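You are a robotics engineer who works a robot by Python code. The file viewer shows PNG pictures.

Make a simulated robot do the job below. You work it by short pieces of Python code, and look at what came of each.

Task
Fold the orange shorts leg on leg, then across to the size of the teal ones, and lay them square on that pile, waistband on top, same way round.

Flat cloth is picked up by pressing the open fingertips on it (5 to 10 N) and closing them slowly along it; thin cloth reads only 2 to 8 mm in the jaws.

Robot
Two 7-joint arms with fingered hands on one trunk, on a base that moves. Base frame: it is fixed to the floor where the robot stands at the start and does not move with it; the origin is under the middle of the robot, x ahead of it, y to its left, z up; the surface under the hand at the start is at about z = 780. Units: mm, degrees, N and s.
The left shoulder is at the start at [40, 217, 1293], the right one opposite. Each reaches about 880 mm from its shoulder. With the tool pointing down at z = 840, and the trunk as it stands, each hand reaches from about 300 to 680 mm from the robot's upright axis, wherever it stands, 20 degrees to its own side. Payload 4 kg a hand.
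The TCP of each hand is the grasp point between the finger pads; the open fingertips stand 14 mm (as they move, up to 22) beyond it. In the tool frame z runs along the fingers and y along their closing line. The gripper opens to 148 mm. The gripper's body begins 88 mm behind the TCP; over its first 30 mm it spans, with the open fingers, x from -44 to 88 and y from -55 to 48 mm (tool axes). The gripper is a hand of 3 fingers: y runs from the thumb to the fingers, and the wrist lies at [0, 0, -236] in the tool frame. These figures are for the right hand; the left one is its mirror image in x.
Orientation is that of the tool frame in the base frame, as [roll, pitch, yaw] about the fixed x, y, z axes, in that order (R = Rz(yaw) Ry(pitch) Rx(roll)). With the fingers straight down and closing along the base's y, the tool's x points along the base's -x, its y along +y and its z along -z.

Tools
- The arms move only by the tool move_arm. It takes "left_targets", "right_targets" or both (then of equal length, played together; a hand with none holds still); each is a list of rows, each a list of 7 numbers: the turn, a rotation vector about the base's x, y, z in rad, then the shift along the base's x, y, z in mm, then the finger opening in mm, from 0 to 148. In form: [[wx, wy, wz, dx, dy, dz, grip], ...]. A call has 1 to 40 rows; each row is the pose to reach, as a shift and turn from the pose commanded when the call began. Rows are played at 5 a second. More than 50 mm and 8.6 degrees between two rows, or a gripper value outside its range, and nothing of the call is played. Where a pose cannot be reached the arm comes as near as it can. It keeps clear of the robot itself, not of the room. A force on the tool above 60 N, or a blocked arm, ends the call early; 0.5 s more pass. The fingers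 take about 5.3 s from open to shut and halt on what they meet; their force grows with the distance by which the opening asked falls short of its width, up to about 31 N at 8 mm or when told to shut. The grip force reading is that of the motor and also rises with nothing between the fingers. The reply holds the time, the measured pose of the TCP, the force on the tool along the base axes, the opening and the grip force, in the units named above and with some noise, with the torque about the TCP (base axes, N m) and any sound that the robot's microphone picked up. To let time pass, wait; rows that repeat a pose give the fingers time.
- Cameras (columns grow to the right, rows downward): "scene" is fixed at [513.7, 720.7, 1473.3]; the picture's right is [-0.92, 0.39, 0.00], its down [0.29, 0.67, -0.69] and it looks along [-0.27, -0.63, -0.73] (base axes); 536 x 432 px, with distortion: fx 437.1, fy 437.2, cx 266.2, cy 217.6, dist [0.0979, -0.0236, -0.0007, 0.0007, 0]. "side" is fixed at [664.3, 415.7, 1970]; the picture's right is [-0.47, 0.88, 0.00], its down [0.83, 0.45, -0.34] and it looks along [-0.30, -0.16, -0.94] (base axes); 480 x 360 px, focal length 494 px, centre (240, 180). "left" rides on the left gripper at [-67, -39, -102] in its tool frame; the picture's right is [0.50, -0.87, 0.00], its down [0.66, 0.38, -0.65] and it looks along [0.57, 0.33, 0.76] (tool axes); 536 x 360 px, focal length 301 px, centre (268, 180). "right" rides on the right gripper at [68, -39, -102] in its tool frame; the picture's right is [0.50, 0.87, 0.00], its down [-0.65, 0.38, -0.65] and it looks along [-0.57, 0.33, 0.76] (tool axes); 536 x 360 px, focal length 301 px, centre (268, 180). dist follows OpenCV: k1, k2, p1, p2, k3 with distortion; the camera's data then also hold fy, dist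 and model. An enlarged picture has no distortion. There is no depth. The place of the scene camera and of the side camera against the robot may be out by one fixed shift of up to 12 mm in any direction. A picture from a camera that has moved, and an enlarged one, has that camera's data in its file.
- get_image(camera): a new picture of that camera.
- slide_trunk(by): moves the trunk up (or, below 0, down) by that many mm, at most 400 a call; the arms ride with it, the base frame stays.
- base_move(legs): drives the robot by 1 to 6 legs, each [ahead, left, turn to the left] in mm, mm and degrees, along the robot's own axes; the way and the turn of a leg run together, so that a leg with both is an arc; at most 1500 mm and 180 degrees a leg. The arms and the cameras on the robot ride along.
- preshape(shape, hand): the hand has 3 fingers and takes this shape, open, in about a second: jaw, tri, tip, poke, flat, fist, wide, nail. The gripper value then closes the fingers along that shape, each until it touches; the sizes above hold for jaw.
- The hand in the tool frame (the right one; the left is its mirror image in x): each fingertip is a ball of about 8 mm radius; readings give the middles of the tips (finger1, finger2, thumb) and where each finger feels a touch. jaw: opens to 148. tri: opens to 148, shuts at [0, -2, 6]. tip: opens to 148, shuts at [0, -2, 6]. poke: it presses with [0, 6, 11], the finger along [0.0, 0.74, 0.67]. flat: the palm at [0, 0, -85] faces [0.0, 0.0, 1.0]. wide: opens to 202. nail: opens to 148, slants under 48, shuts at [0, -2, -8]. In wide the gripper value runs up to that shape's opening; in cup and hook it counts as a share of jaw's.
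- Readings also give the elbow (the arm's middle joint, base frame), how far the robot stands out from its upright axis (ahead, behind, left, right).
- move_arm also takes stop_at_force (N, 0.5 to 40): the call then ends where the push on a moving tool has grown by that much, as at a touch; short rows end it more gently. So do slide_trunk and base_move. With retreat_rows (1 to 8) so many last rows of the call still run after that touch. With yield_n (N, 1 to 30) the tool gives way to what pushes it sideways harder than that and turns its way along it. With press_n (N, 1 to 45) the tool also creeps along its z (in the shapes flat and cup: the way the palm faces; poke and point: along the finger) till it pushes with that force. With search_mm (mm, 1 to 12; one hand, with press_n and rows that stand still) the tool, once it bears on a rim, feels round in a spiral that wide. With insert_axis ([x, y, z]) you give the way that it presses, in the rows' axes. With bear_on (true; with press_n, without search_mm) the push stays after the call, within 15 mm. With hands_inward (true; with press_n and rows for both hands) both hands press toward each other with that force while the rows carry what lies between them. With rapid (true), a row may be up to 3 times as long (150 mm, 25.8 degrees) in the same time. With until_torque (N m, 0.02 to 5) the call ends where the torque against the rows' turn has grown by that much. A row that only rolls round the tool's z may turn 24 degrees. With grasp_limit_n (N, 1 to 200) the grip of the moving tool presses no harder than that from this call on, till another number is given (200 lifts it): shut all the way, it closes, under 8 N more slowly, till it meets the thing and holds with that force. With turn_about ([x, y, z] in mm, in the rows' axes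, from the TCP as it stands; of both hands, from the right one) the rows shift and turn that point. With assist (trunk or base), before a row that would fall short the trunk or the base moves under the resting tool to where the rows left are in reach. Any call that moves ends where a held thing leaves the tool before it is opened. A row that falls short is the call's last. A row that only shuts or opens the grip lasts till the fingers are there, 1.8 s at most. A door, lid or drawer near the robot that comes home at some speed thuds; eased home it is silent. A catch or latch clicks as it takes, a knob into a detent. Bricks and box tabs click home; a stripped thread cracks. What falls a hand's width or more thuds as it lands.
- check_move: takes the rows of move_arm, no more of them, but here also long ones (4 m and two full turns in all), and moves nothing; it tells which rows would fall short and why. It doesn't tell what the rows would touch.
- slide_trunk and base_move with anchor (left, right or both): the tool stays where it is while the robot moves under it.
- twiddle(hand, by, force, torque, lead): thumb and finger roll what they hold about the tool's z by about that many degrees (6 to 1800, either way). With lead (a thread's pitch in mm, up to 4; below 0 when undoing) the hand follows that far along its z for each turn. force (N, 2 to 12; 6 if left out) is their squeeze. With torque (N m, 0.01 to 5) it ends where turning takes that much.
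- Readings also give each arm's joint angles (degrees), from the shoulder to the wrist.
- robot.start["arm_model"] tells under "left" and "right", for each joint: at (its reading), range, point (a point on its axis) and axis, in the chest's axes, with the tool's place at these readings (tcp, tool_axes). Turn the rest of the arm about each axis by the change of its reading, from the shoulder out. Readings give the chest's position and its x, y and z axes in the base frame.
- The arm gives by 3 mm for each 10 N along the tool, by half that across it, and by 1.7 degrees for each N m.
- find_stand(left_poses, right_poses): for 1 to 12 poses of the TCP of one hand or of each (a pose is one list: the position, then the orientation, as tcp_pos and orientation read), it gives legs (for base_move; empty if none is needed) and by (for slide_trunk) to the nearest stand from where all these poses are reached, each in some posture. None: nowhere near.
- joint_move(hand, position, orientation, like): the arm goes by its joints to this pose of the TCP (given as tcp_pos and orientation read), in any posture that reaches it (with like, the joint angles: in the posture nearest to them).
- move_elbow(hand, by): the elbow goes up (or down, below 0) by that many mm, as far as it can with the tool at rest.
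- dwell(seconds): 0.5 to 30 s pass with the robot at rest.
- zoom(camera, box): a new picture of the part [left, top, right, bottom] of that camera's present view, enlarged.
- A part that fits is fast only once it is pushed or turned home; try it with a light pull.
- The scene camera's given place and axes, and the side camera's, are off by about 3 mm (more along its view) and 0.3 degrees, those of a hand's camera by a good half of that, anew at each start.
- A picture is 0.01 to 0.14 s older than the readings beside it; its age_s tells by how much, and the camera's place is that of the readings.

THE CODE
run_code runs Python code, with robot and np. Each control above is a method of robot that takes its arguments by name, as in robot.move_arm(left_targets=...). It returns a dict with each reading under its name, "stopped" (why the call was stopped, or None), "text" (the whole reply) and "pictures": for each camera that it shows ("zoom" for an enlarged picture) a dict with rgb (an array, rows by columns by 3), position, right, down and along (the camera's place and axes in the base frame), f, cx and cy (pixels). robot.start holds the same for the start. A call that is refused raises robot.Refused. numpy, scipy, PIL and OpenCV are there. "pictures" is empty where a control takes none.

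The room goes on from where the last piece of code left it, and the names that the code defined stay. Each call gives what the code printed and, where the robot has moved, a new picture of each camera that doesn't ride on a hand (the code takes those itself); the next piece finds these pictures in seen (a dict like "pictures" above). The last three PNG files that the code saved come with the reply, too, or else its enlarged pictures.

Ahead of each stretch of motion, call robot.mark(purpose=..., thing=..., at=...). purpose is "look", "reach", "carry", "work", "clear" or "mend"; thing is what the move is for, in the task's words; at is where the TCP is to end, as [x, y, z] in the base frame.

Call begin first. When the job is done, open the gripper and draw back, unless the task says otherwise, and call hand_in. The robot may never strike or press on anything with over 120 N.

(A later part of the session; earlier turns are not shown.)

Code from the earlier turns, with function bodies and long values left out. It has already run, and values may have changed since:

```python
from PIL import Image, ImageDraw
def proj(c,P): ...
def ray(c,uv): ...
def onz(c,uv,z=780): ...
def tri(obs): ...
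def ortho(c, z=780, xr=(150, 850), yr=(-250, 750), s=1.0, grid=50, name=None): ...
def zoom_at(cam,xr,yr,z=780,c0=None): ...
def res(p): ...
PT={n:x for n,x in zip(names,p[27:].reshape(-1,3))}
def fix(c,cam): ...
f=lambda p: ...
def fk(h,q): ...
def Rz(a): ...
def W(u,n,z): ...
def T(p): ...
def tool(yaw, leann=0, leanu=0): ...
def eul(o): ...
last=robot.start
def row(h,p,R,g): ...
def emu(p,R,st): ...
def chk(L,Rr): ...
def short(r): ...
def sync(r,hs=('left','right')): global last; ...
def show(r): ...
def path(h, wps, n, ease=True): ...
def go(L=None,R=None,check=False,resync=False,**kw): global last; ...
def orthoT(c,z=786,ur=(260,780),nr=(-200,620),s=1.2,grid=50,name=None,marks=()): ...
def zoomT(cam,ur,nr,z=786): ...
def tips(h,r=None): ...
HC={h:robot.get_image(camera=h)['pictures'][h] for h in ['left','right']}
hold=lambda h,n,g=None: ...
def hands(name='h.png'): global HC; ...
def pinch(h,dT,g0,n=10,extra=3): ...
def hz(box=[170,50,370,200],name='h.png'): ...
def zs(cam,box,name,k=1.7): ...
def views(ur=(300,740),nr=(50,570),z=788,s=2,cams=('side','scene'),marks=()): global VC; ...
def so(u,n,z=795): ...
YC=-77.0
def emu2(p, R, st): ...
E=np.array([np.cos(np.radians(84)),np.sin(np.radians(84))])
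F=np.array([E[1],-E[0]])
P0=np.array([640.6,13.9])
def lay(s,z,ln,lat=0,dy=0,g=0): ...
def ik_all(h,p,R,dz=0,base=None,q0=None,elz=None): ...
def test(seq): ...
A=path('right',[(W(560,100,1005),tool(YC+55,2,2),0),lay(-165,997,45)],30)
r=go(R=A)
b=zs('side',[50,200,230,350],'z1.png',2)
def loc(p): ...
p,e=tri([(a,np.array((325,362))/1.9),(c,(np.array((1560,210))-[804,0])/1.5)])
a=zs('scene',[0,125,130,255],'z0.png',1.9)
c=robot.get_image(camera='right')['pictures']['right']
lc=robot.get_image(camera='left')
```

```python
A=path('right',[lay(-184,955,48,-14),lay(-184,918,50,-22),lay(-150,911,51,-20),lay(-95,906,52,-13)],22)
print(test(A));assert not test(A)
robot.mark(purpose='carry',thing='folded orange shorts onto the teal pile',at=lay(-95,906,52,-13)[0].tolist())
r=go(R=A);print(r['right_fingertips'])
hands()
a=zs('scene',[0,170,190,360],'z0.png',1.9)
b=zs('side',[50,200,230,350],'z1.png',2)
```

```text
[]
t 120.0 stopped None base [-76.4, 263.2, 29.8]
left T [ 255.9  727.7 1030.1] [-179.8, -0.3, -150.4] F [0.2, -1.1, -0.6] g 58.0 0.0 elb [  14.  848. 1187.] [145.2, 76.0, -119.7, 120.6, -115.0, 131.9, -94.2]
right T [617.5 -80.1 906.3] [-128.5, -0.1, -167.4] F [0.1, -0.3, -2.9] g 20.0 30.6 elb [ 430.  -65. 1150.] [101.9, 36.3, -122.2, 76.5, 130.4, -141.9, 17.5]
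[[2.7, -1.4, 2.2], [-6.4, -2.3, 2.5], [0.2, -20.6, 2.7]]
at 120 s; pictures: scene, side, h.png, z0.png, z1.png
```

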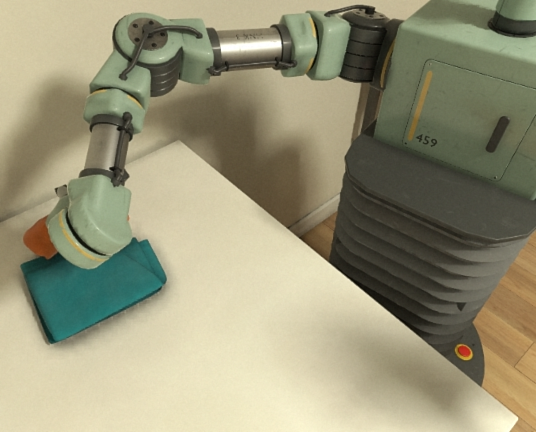

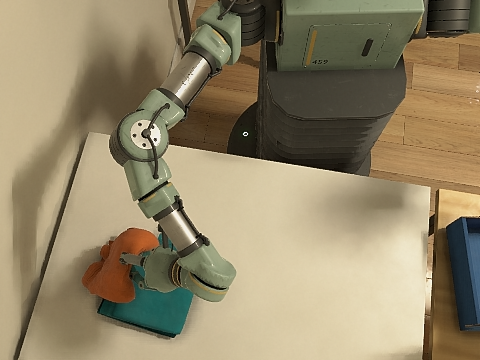

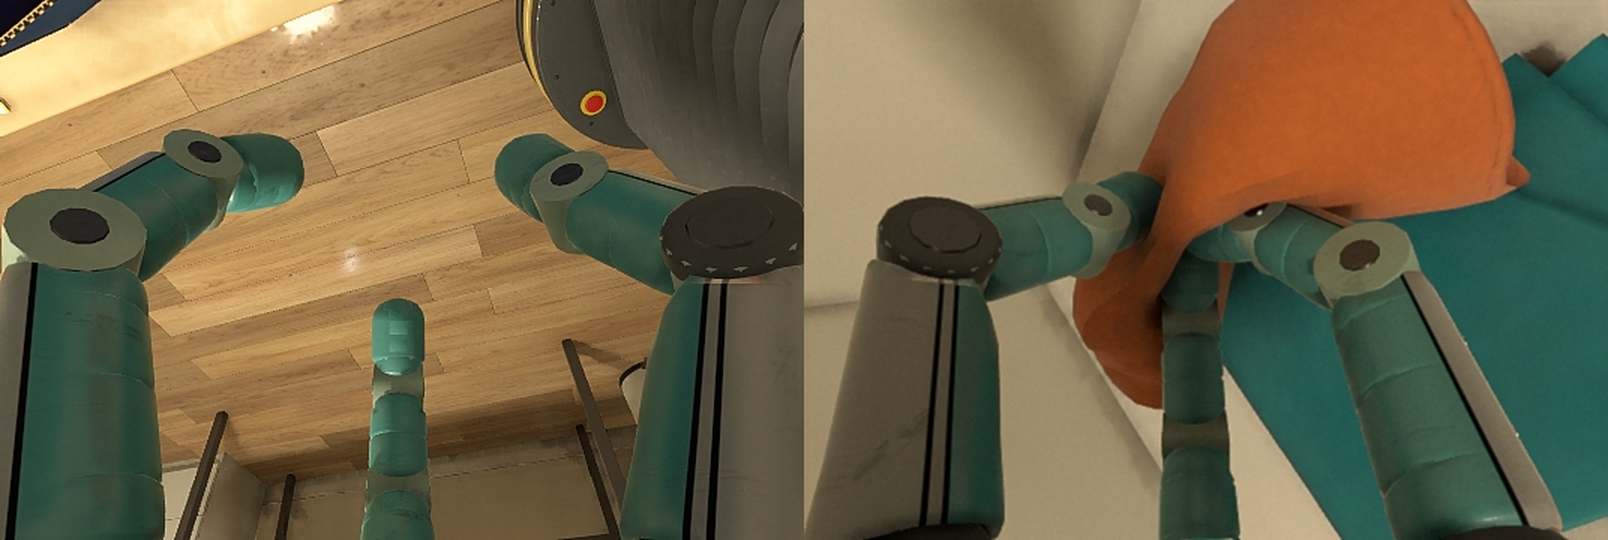

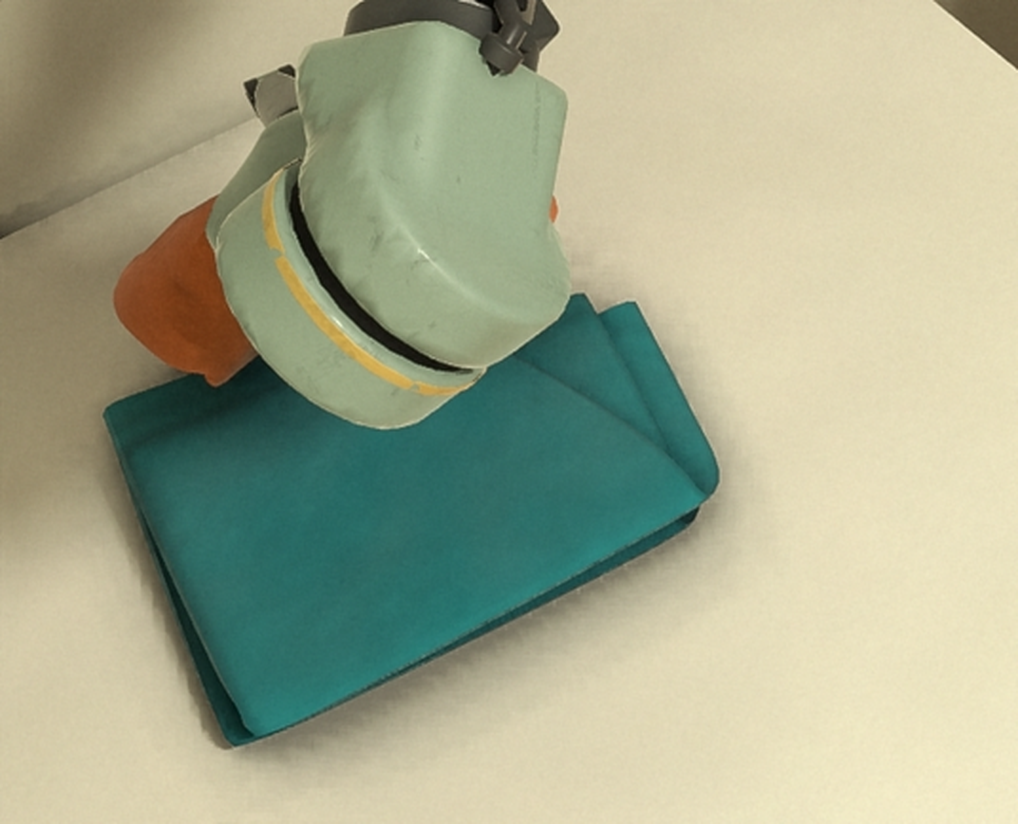

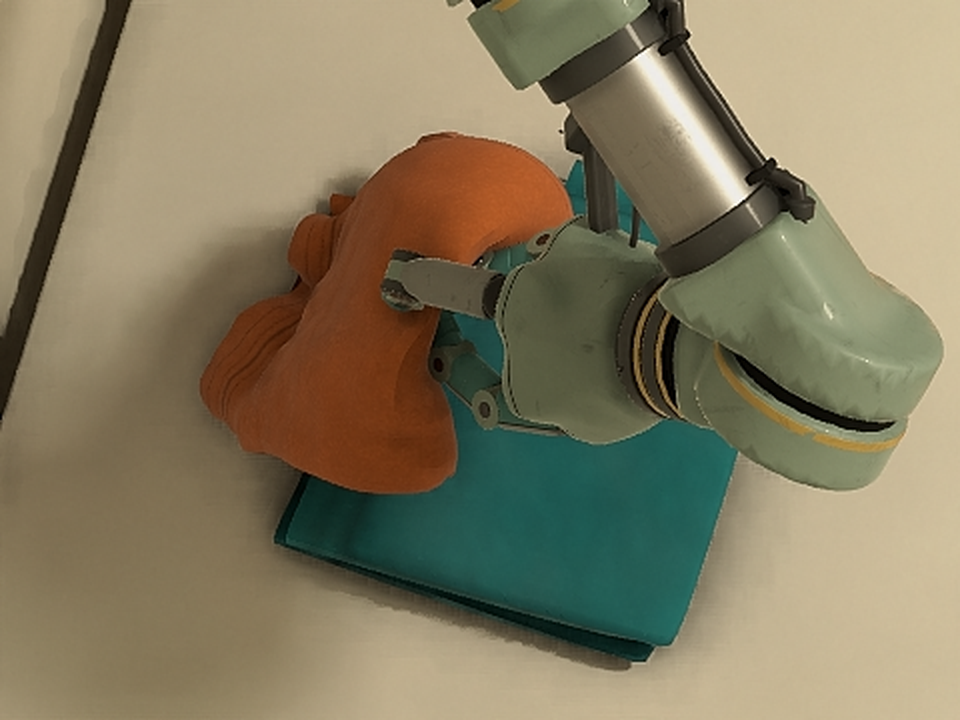

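```python
c=HC['right']
print(loc(c['position']))
for uv in [(1528,180),(1515,130),(1400,215),(1255,0)]:
    d=ray(c,(np.array(uv)-[804,0])/1.5)
    print(uv,[loc(c['position']+d*(z-c['position'][2])/d[2]) for z in (805,825,850,880)])
print('inner',loc(onz(a,np.array((215,385))/1.9,806)))
zs('right',[380,40,536,200],'z0.png',2)
orthoT(b,z=830,ur=(490,780),nr=(-260,90),s=2.6,name='o1.png');
```

```text
[ -41.  -79. 1000.]
(1528, 180) [array([-65., -67., 805.]), array([-63., -68., 825.]), array([-60., -70., 850.]), array([-56., -72., 880.])]
(1515, 130) [array([-81., -76., 805.]), array([-77., -77., 825.]), array([-72., -77., 850.]), array([-66., -77., 880.])]
(1400, 215) [array([-88., -28., 805.]), array([-83., -33., 825.]), array([-77., -40., 850.]), array([-70., -48., 880.])]
(1255, 0) [array([-216.,  -52.,  805.]), array([-198.,  -55.,  825.]), array([-176.,  -58.,  850.]), array([-149.,  -62.,  880.])]
inner [-144.   56.  806.]
at 120 s; pictures: z0.png, o1.png
```

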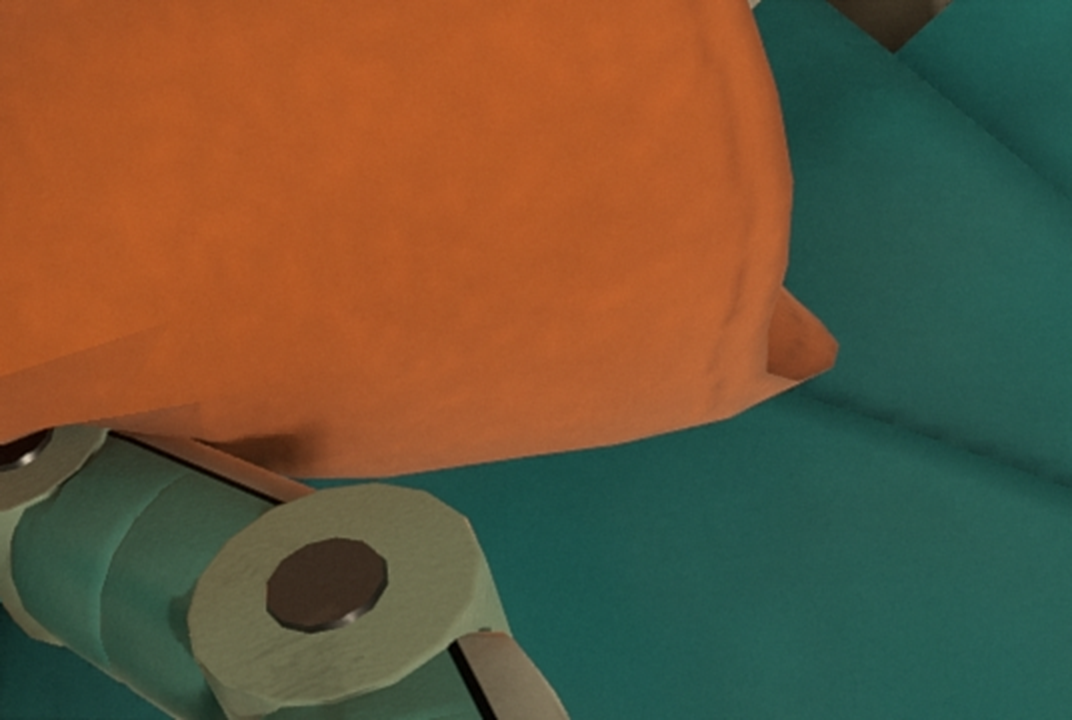

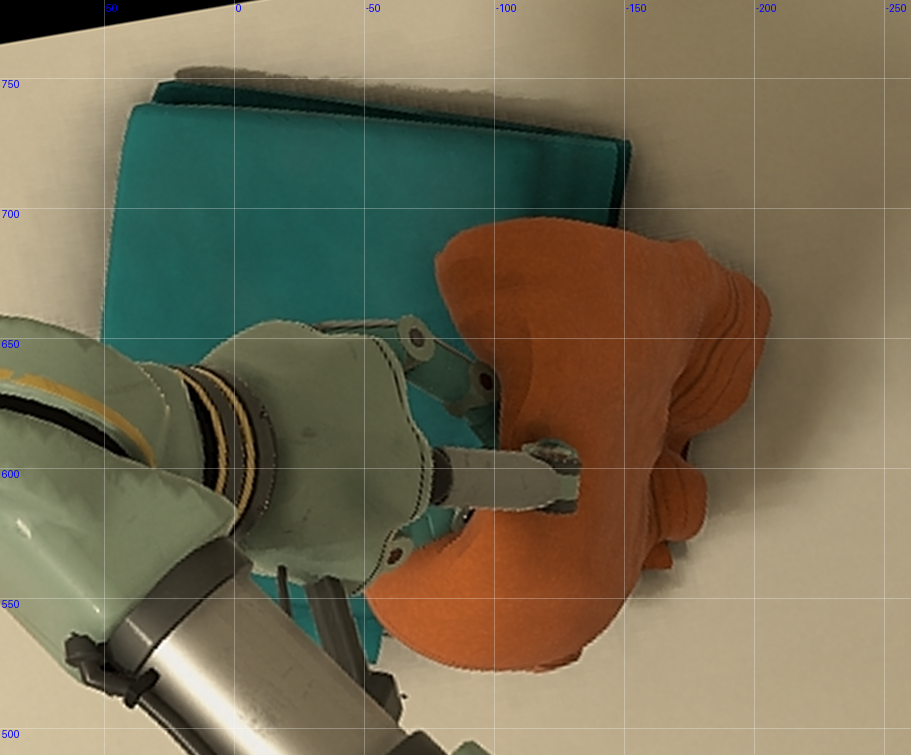

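```python
def lay2(s,z,ln,lat=0,dy=0,vy=0,g=0):
    p,R,g=lay(s,z,ln,lat,dy,g);return (p,Rz(vy)@R,g)
A=path('right',[lay2(-97,921,55,-11,10,14),lay2(-94,914,56,-8,14,24),lay2(-76,890,56,-4,12,22)],14)
print(test(A));assert not test(A)
r=go(R=A);print(r['right_fingertips'])
hands()
a=zs('scene',[0,170,190,360],'z0.png',1.9)
b=zoomT('side',(490,780),(-260,90),820);orthoT(b,z=820,ur=(490,780),nr=(-260,90),s=2.6,name='o1.png');
```

```text
[]
t 123.3 stopped None base [-76.4, 263.2, 29.8]
left T [ 256.1  727.9 1030. ] [-179.8, -0.3, -150.4] F [0.2, -0.7, -0.5] g 58.0 0.1 elb [  14.  848. 1186.] [145.3, 75.9, -119.6, 120.5, -115.0, 132.0, -94.3]
right T [628.7 -61.9 890.8] [-125.1, -10.2, -138.7] F [-1.2, -0.7, -1.7] g 19.6 31.2 elb [ 422.  -88. 1128.] [97.8, 40.6, -116.7, 93.1, 112.1, -141.2, -1.0]
[[1.7, -0.8, 3.0], [-6.4, -2.6, 2.4], [0.2, -20.6, 2.7]]
at 124 s; pictures: scene, side, h.png, z0.png, o1.png
```

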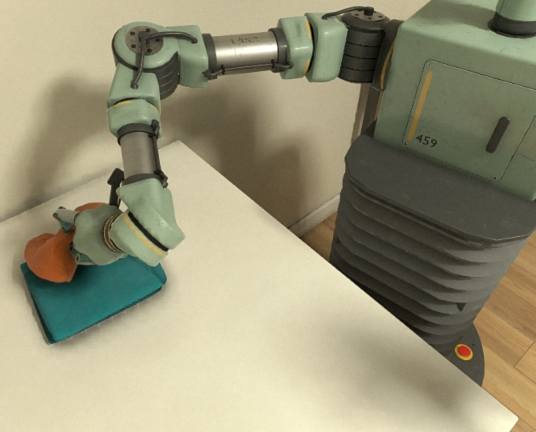

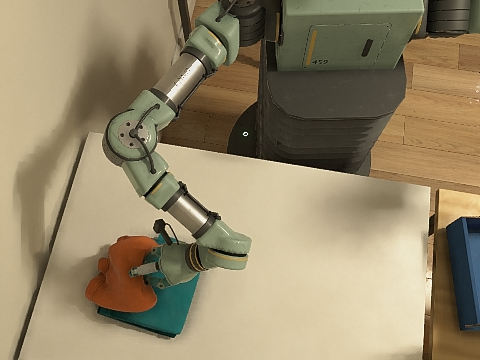

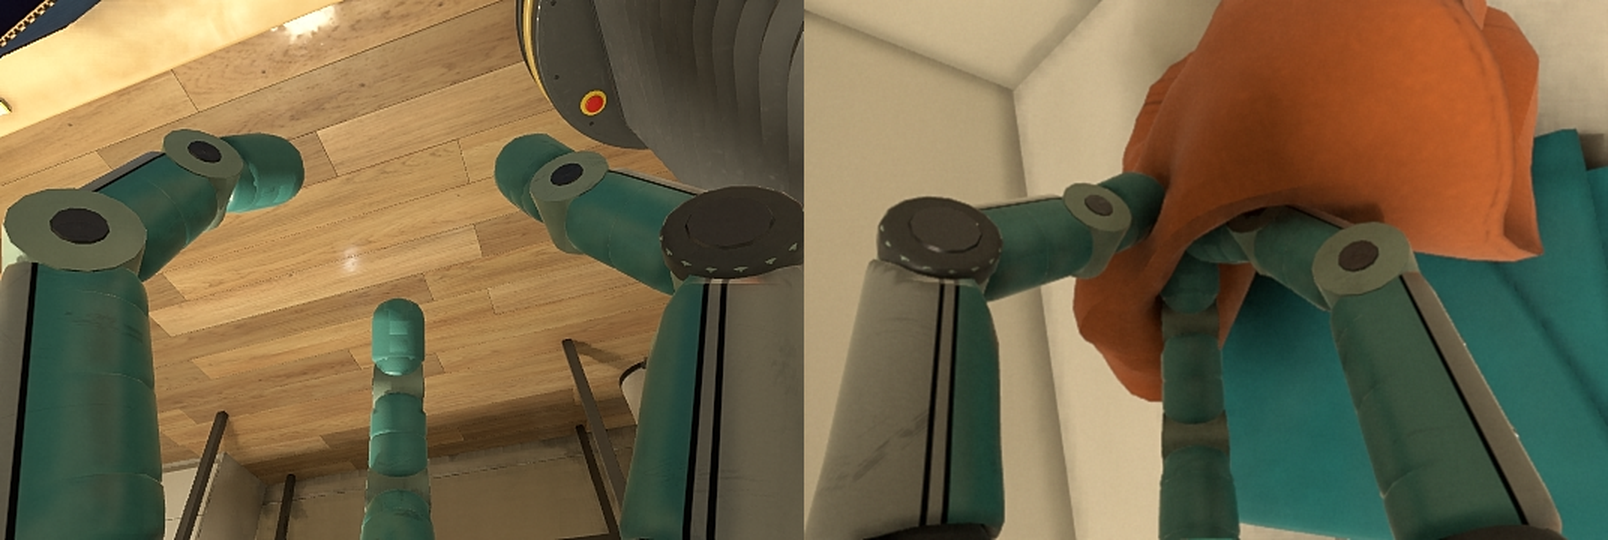

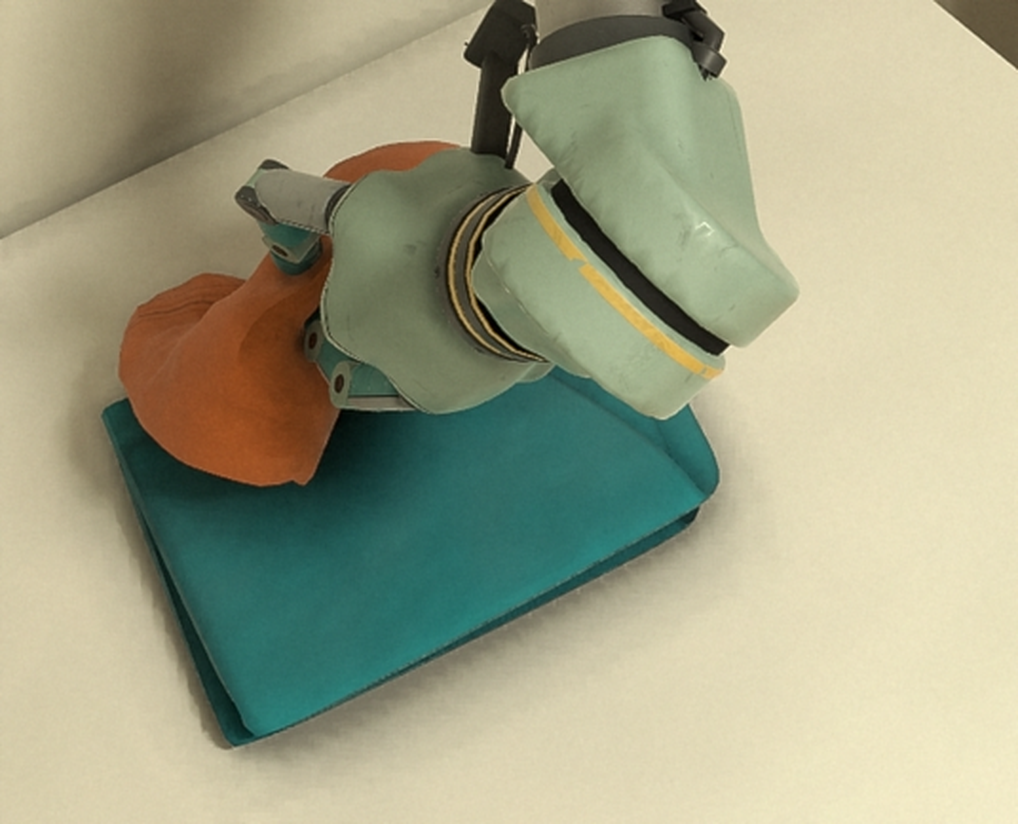

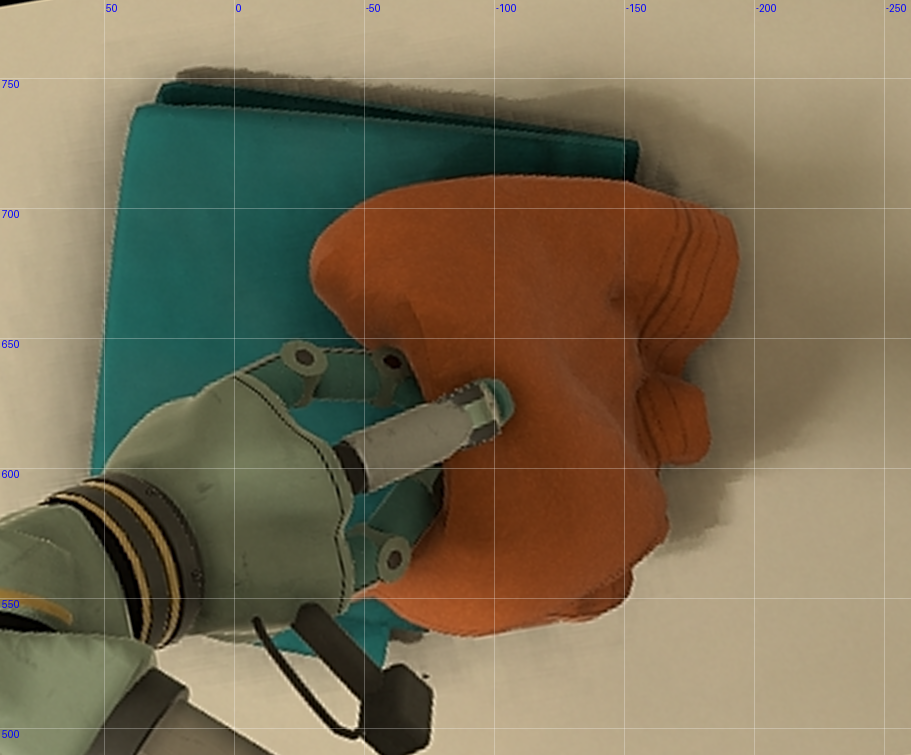

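```python
c=HC['right']
print(loc(c['position']),loc(last['right_tcp_pos']))
for uv in [(1540,255),(1480,260),(1538,55),(1490,10),(1250,270),(1228,335)]:
    d=ray(c,(np.array(uv)-[804,0])/1.5)
    print(uv,[loc(c['position']+d*(z-c['position'][2])/d[2]) for z in (805,825,850,880)])
for uv in [(305,485),(338,415),(225,478)]:
    d=ray(a,np.array(uv)/1.9)
    print(uv,[loc(a['position']+d*(z-a['position'][2])/d[2]) for z in (805,825,850,880)])
zs('right',[330,0,536,200],'z0.png',2)
zs('scene',[20,235,110,305],'z1.png',2)
zs('side',[110,220,180,275],'z2.png',2);
```

```text
[-48. -77. 991.] [-77.  -4. 891.]
(1540, 255) [array([-63., -76., 805.]), array([-61., -76., 825.]), array([-59., -77., 850.]), array([-57., -77., 880.])]
(1480, 260) [array([-65., -59., 805.]), array([-63., -61., 825.]), array([-61., -64., 850.]), array([-58., -66., 880.])]
(1538, 55) [array([-129.,  -90.,  805.]), array([-120.,  -89.,  825.]), array([-110.,  -87.,  850.]), array([-96., -85., 880.])]
(1490, 10) [array([-152.,  -81.,  805.]), array([-141.,  -81.,  825.]), array([-127.,  -80.,  850.]), array([-110.,  -79.,  880.])]
(1250, 270) [array([-82.,  35., 805.]), array([-78.,  23., 825.]), array([-73.,   8., 850.]), array([-68., -10., 880.])]
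(1228, 335) [array([-53.,  54., 805.]), array([-52.,  40., 825.]), array([-51.,  22., 850.]), array([-51.,   1., 880.])]
(305, 485) [array([-70.,  42., 805.]), array([-52.,  42., 825.]), array([-30.,  41., 850.]), array([ -4.,  40., 880.])]
(338, 415) [array([-97.,  19., 805.]), array([-79.,  19., 825.]), array([-56.,  19., 850.]), array([-28.,  19., 880.])]
(225, 478) [array([-93.,  68., 805.]), array([-75.,  67., 825.]), array([-52.,  65., 850.]), array([-24.,  63., 880.])]
at 124 s; pictures: z0.png, z1.png, z2.png
```

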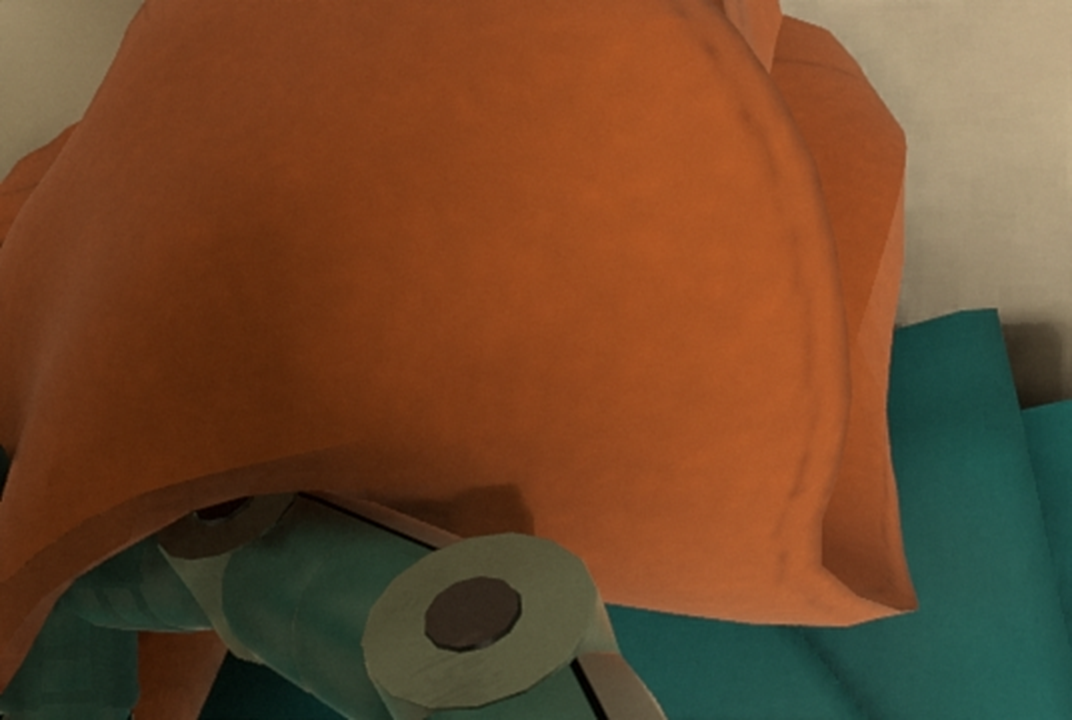

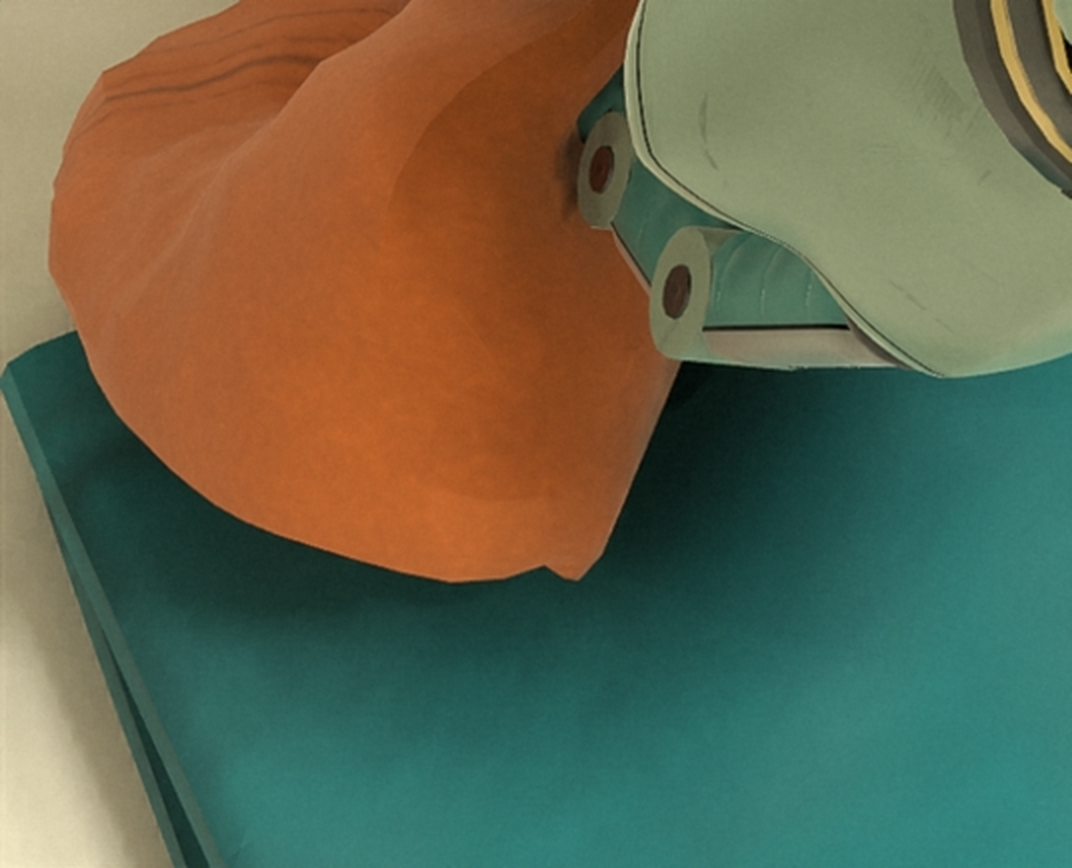

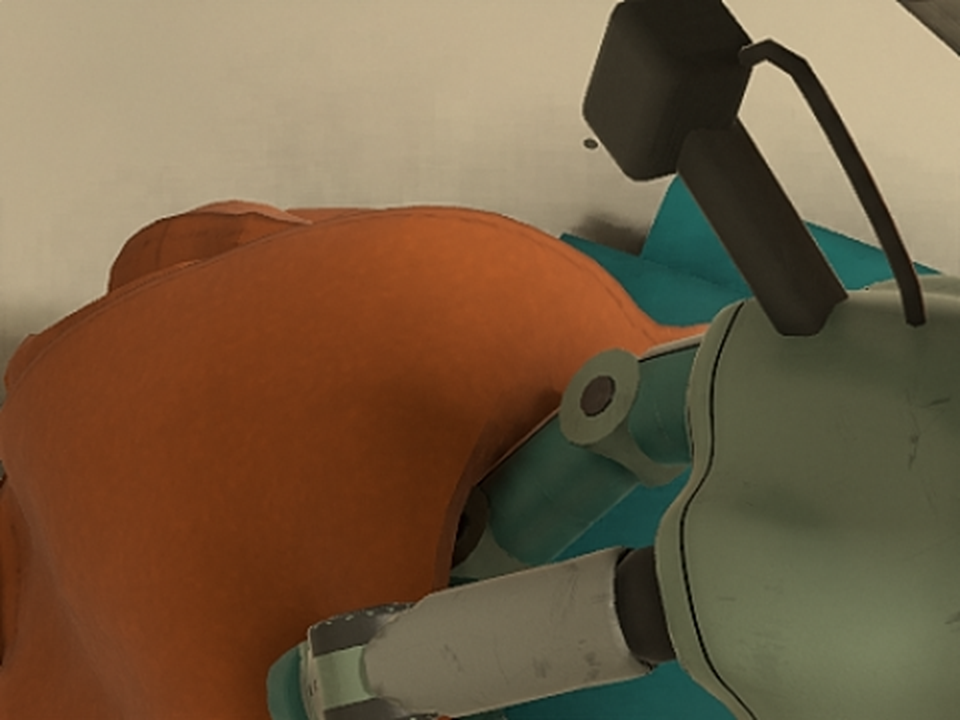

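```python
A=path('right',[lay2(-68,894,55,2,-8,8),lay2(-48,872,54,4,-9,2),lay2(-28,852,53,3,-5,0)],16)
print(test(A));assert not test(A)
robot.mark(purpose='carry',thing='folded orange shorts onto the teal pile',at=lay2(0,826,52)[0].tolist())
r=go(R=A);print(r['right_fingertips'])
hands()
a=zs('scene',[0,170,190,360],'z0.png',1.9)
b=zoomT('side',(490,780),(-260,90),820);orthoT(b,z=820,ur=(490,780),nr=(-260,90),s=2.6,name='o1.png');
```

```text
[]
t 127.4 stopped None base [-76.4, 263.2, 29.8]
left T [ 255.8  728.  1030. ] [-179.8, -0.3, -150.4] F [0.3, -0.7, -0.7] g 58.0 0.0 elb [  14.  848. 1186.] [145.4, 76.0, -119.6, 120.6, -115.0, 132.1, -94.3]
right T [640.7 -14.6 852.2] [-127.6, 3.9, -170.5] F [-0.7, 0.0, -2.2] g 19.1 31.4 elb [ 453.   13. 1108.] [93.9, 23.8, -122.7, 62.0, 128.0, -135.9, 18.7]
[[3.0, -1.9, 3.5], [-5.9, -1.6, 4.9], [0.2, -20.6, 2.7]]
at 127 s; pictures: scene, side, h.png, z0.png, o1.png
```

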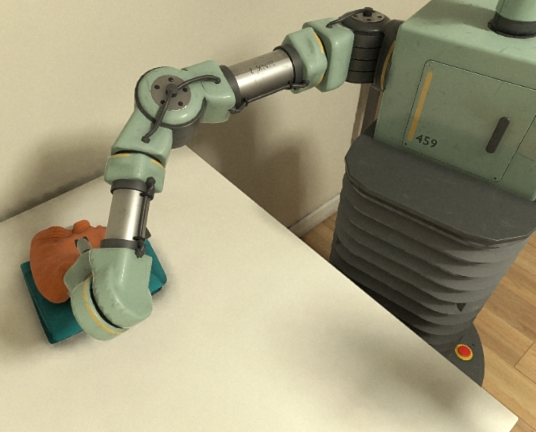

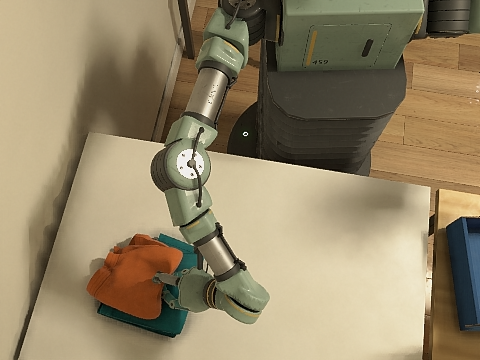

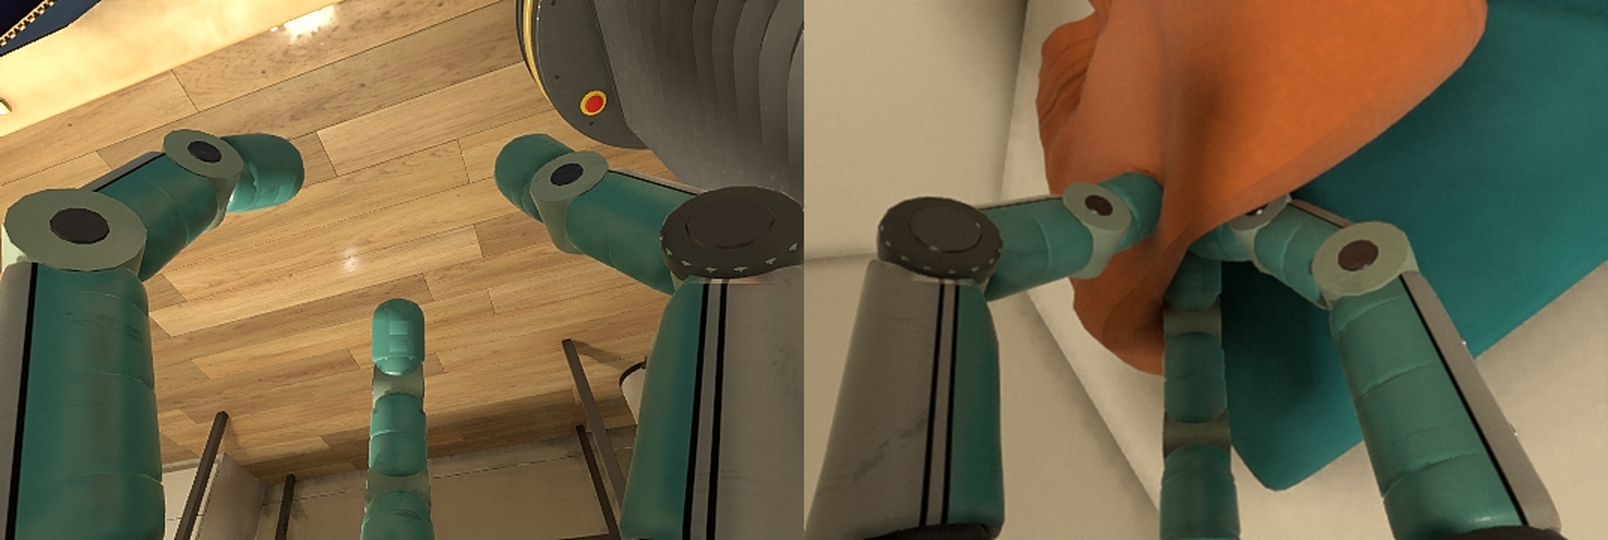

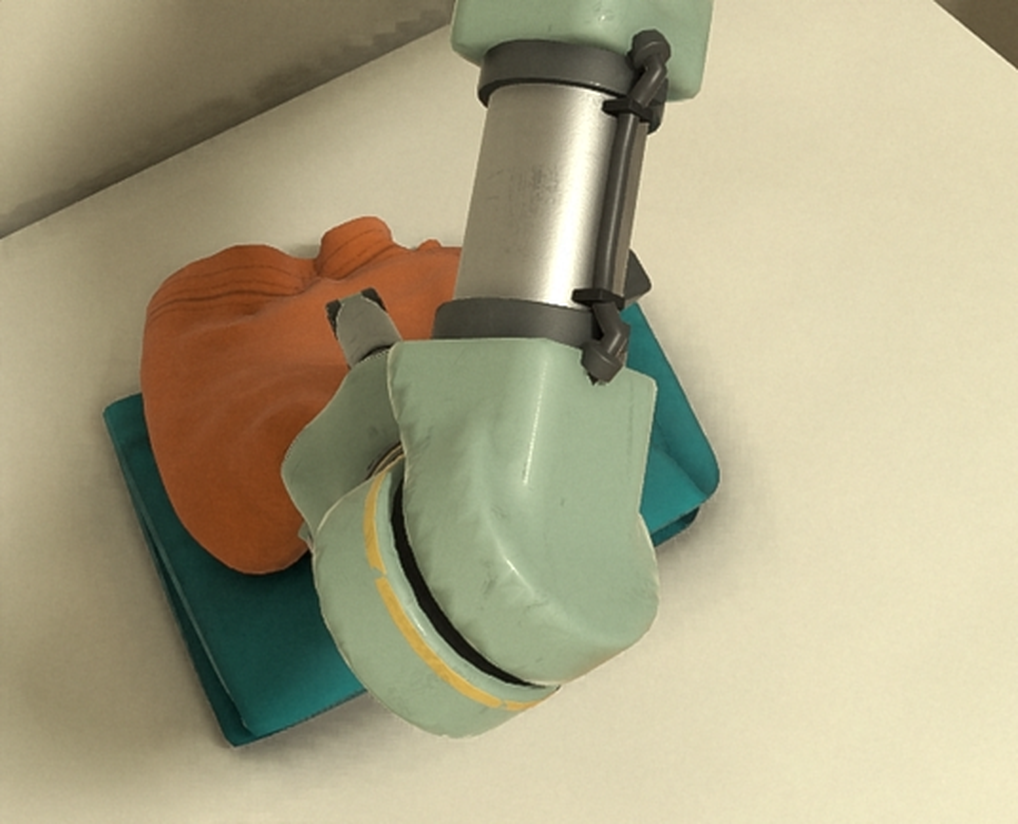

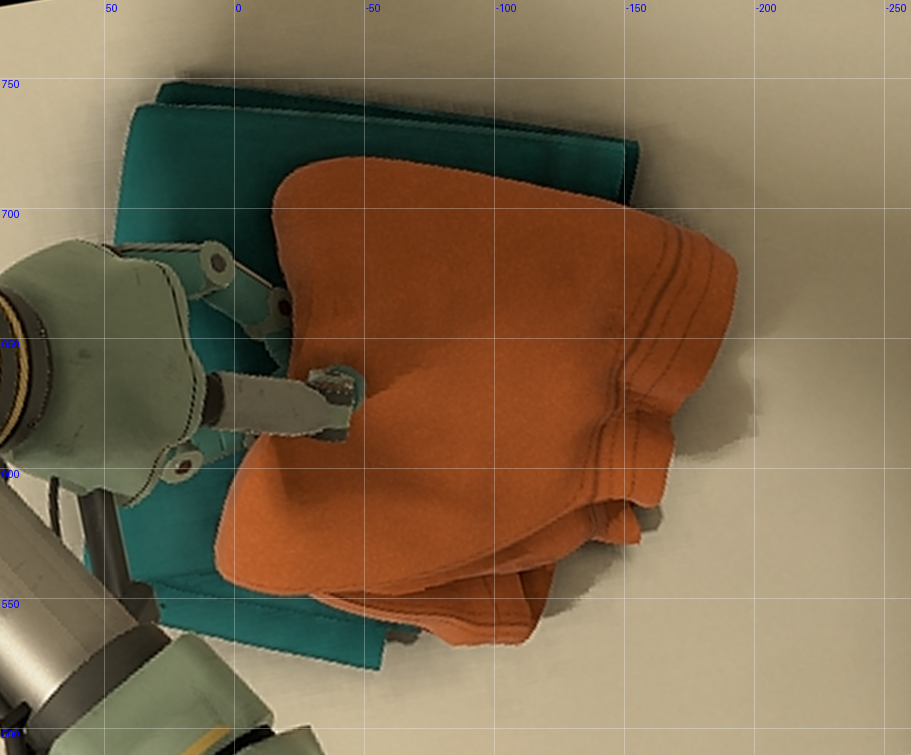

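```python
A=path('right',[lay2(-10,838,53,14,-3,4),lay2(4,826,52,16,-1,6),lay2(14,819,52,11,0,5)],12)
print(test(A));assert not test(A)
robot.mark(purpose='carry',thing='folded orange shorts onto the teal pile',at=lay2(14,819,52,11)[0].tolist())
r=go(R=A);print(r['right_fingertips'])
hands()
a=zs('scene',[0,170,190,360],'z0.png',1.9)
def tealT(): return [T(PT[k])[:2] for k in ['tWfar','tWnear','tFfar','tFnear','tHem1','tHem2']]
b=zoomT('side',(490,780),(-240,110),820);orthoT(b,z=820,ur=(490,780),nr=(-240,110),s=2.6,name='o1.png',marks=tealT());
```

```text
[]
t 130.1 stopped None base [-76.4, 263.2, 29.8]
left T [ 255.9  728.3 1029.9] [-179.8, -0.3, -150.4] F [0.6, -0.8, -0.6] g 58.0 0.0 elb [  14.  848. 1186.] [145.4, 76.0, -119.6, 120.6, -115.0, 132.1, -94.3]
right T [653.3  25.9 819.4] [-128.6, 0.0, -162.4] F [-0.5, -0.5, -1.6] g 19.1 30.9 elb [ 456.   42. 1078.] [88.6, 19.3, -118.2, 57.7, 120.9, -133.0, 9.7]
[[2.9, -1.8, 3.2], [-5.9, -1.6, 4.9], [0.2, -20.6, 2.7]]
at 130 s; pictures: scene, side, h.png, z0.png, o1.png
```

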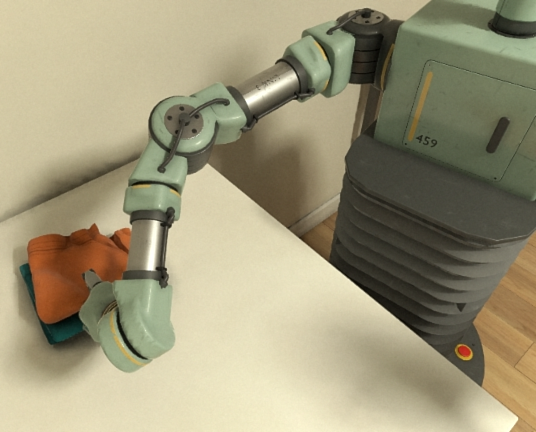

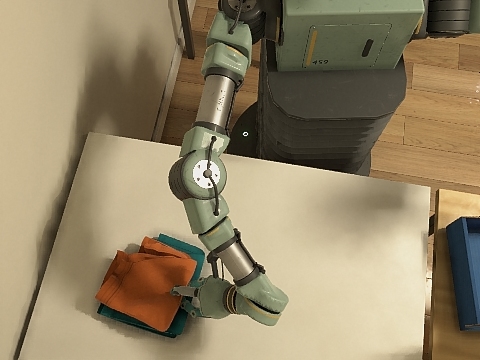

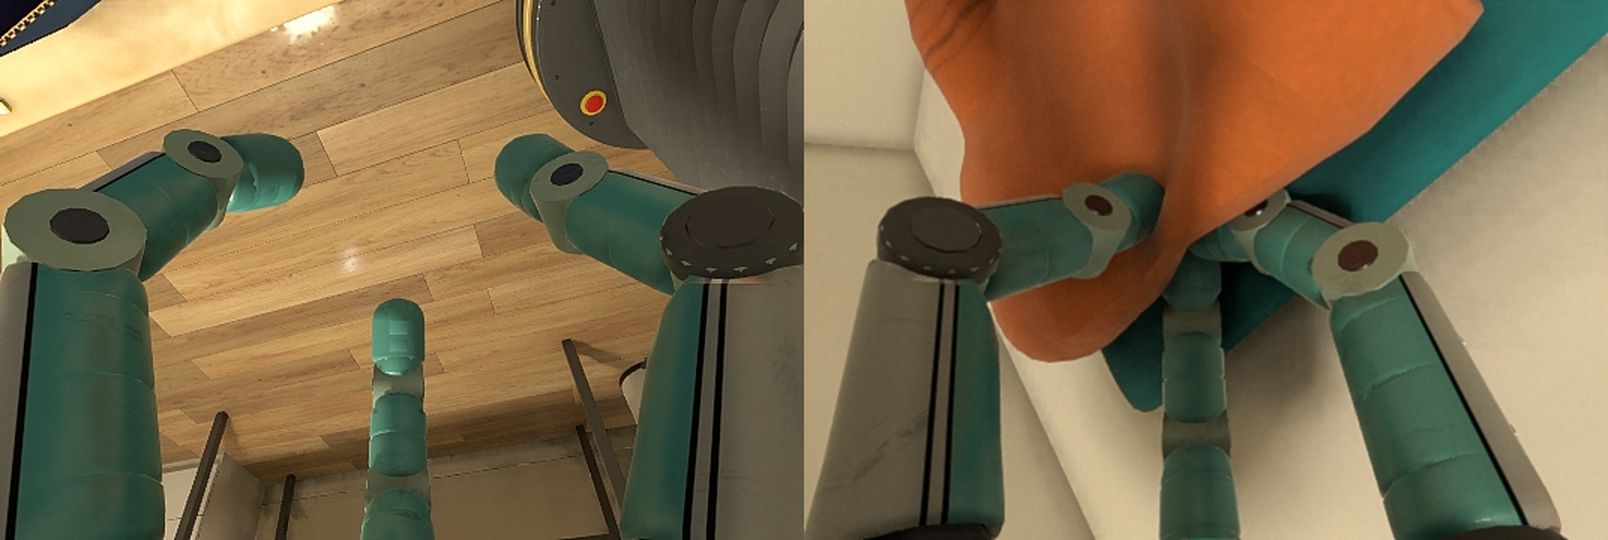

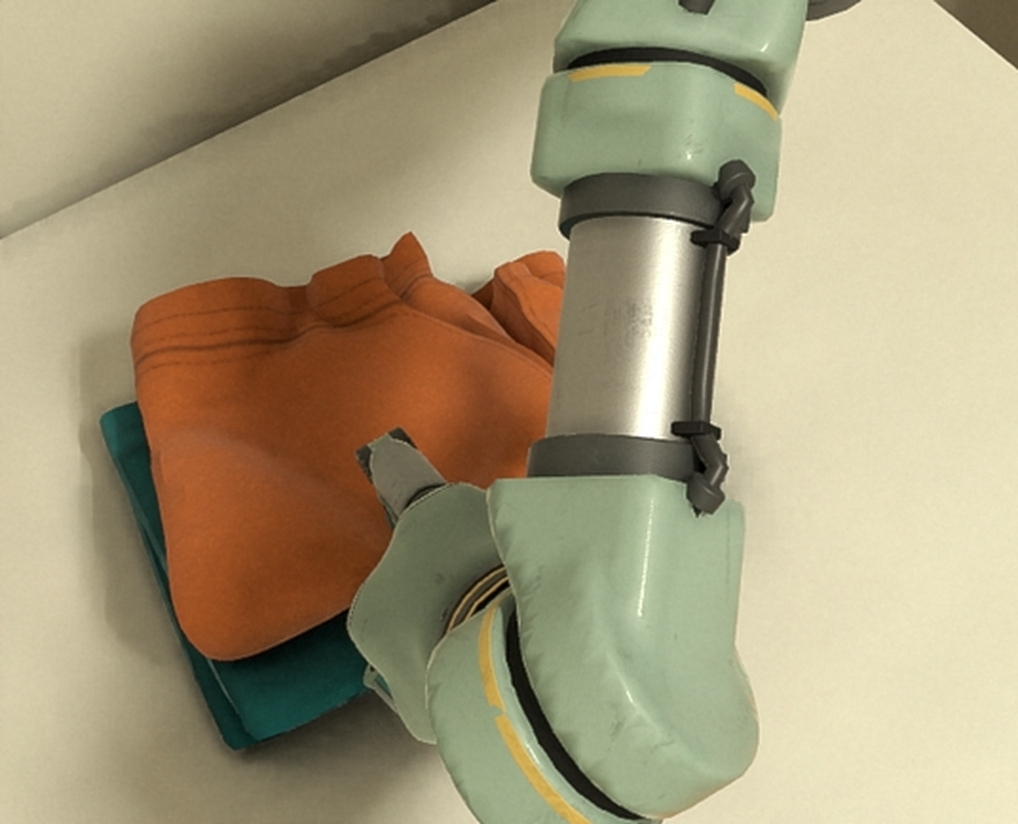

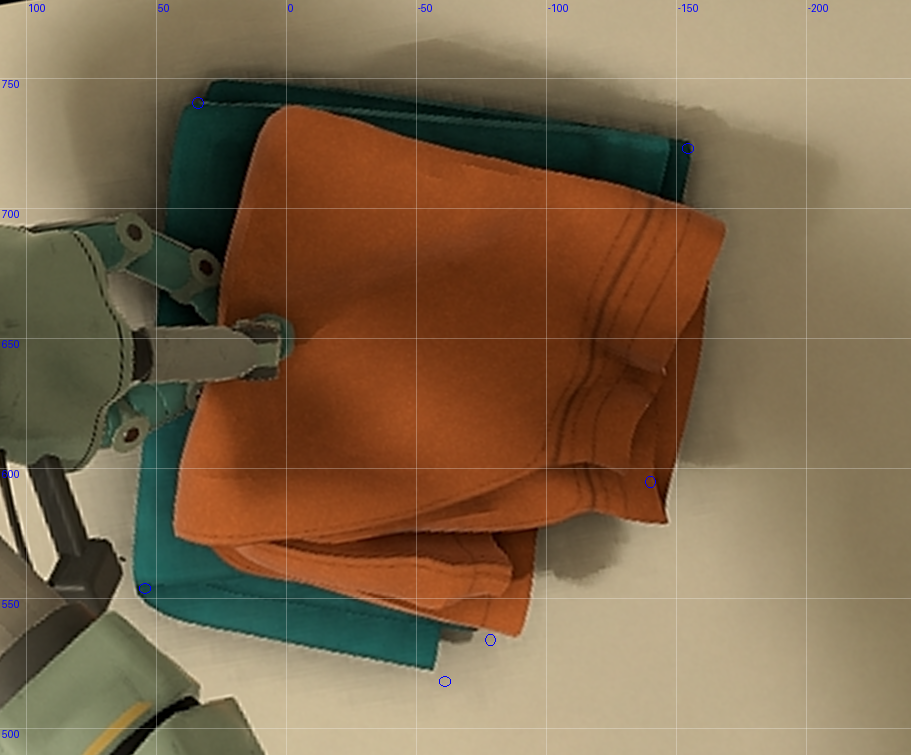

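```python
A=path('right',[lay2(21,819,52,7,0,12),lay2(27,818,52,3,0,17)],8)
print(test(A));assert not test(A)
robot.mark(purpose='carry',thing='folded orange shorts, square on the teal pile',at=lay2(27,818,52,3)[0].tolist())
r=go(R=A);print(r['right_fingertips'])
hands()
a=zs('scene',[0,190,190,360],'z0.png',1.9)
b=zoomT('side',(490,780),(-240,110),820);orthoT(b,z=830,ur=(490,780),nr=(-240,110),s=2.6,name='o1.png',marks=tealT());
```

```text
[]
t 132.4 stopped None base [-76.4, 263.2, 29.8]
left T [ 255.8  728.2 1030. ] [-179.8, -0.3, -150.4] F [0.2, -0.8, -0.5] g 58.0 0.0 elb [  14.  848. 1186.] [145.3, 76.0, -119.6, 120.5, -115.0, 132.1, -94.3]
right T [646.3  40.2 818.9] [-128.2, -0.2, -150.6] F [0.1, -1.4, -1.7] g 19.1 31.0 elb [ 454.   21. 1088.] [90.2, 22.7, -118.2, 72.8, 114.4, -131.2, 9.9]
[[2.9, -1.8, 3.2], [-7.2, -1.5, 4.3], [0.2, -20.6, 2.7]]
at 132 s; pictures: scene, side, h.png, z0.png, o1.png
```

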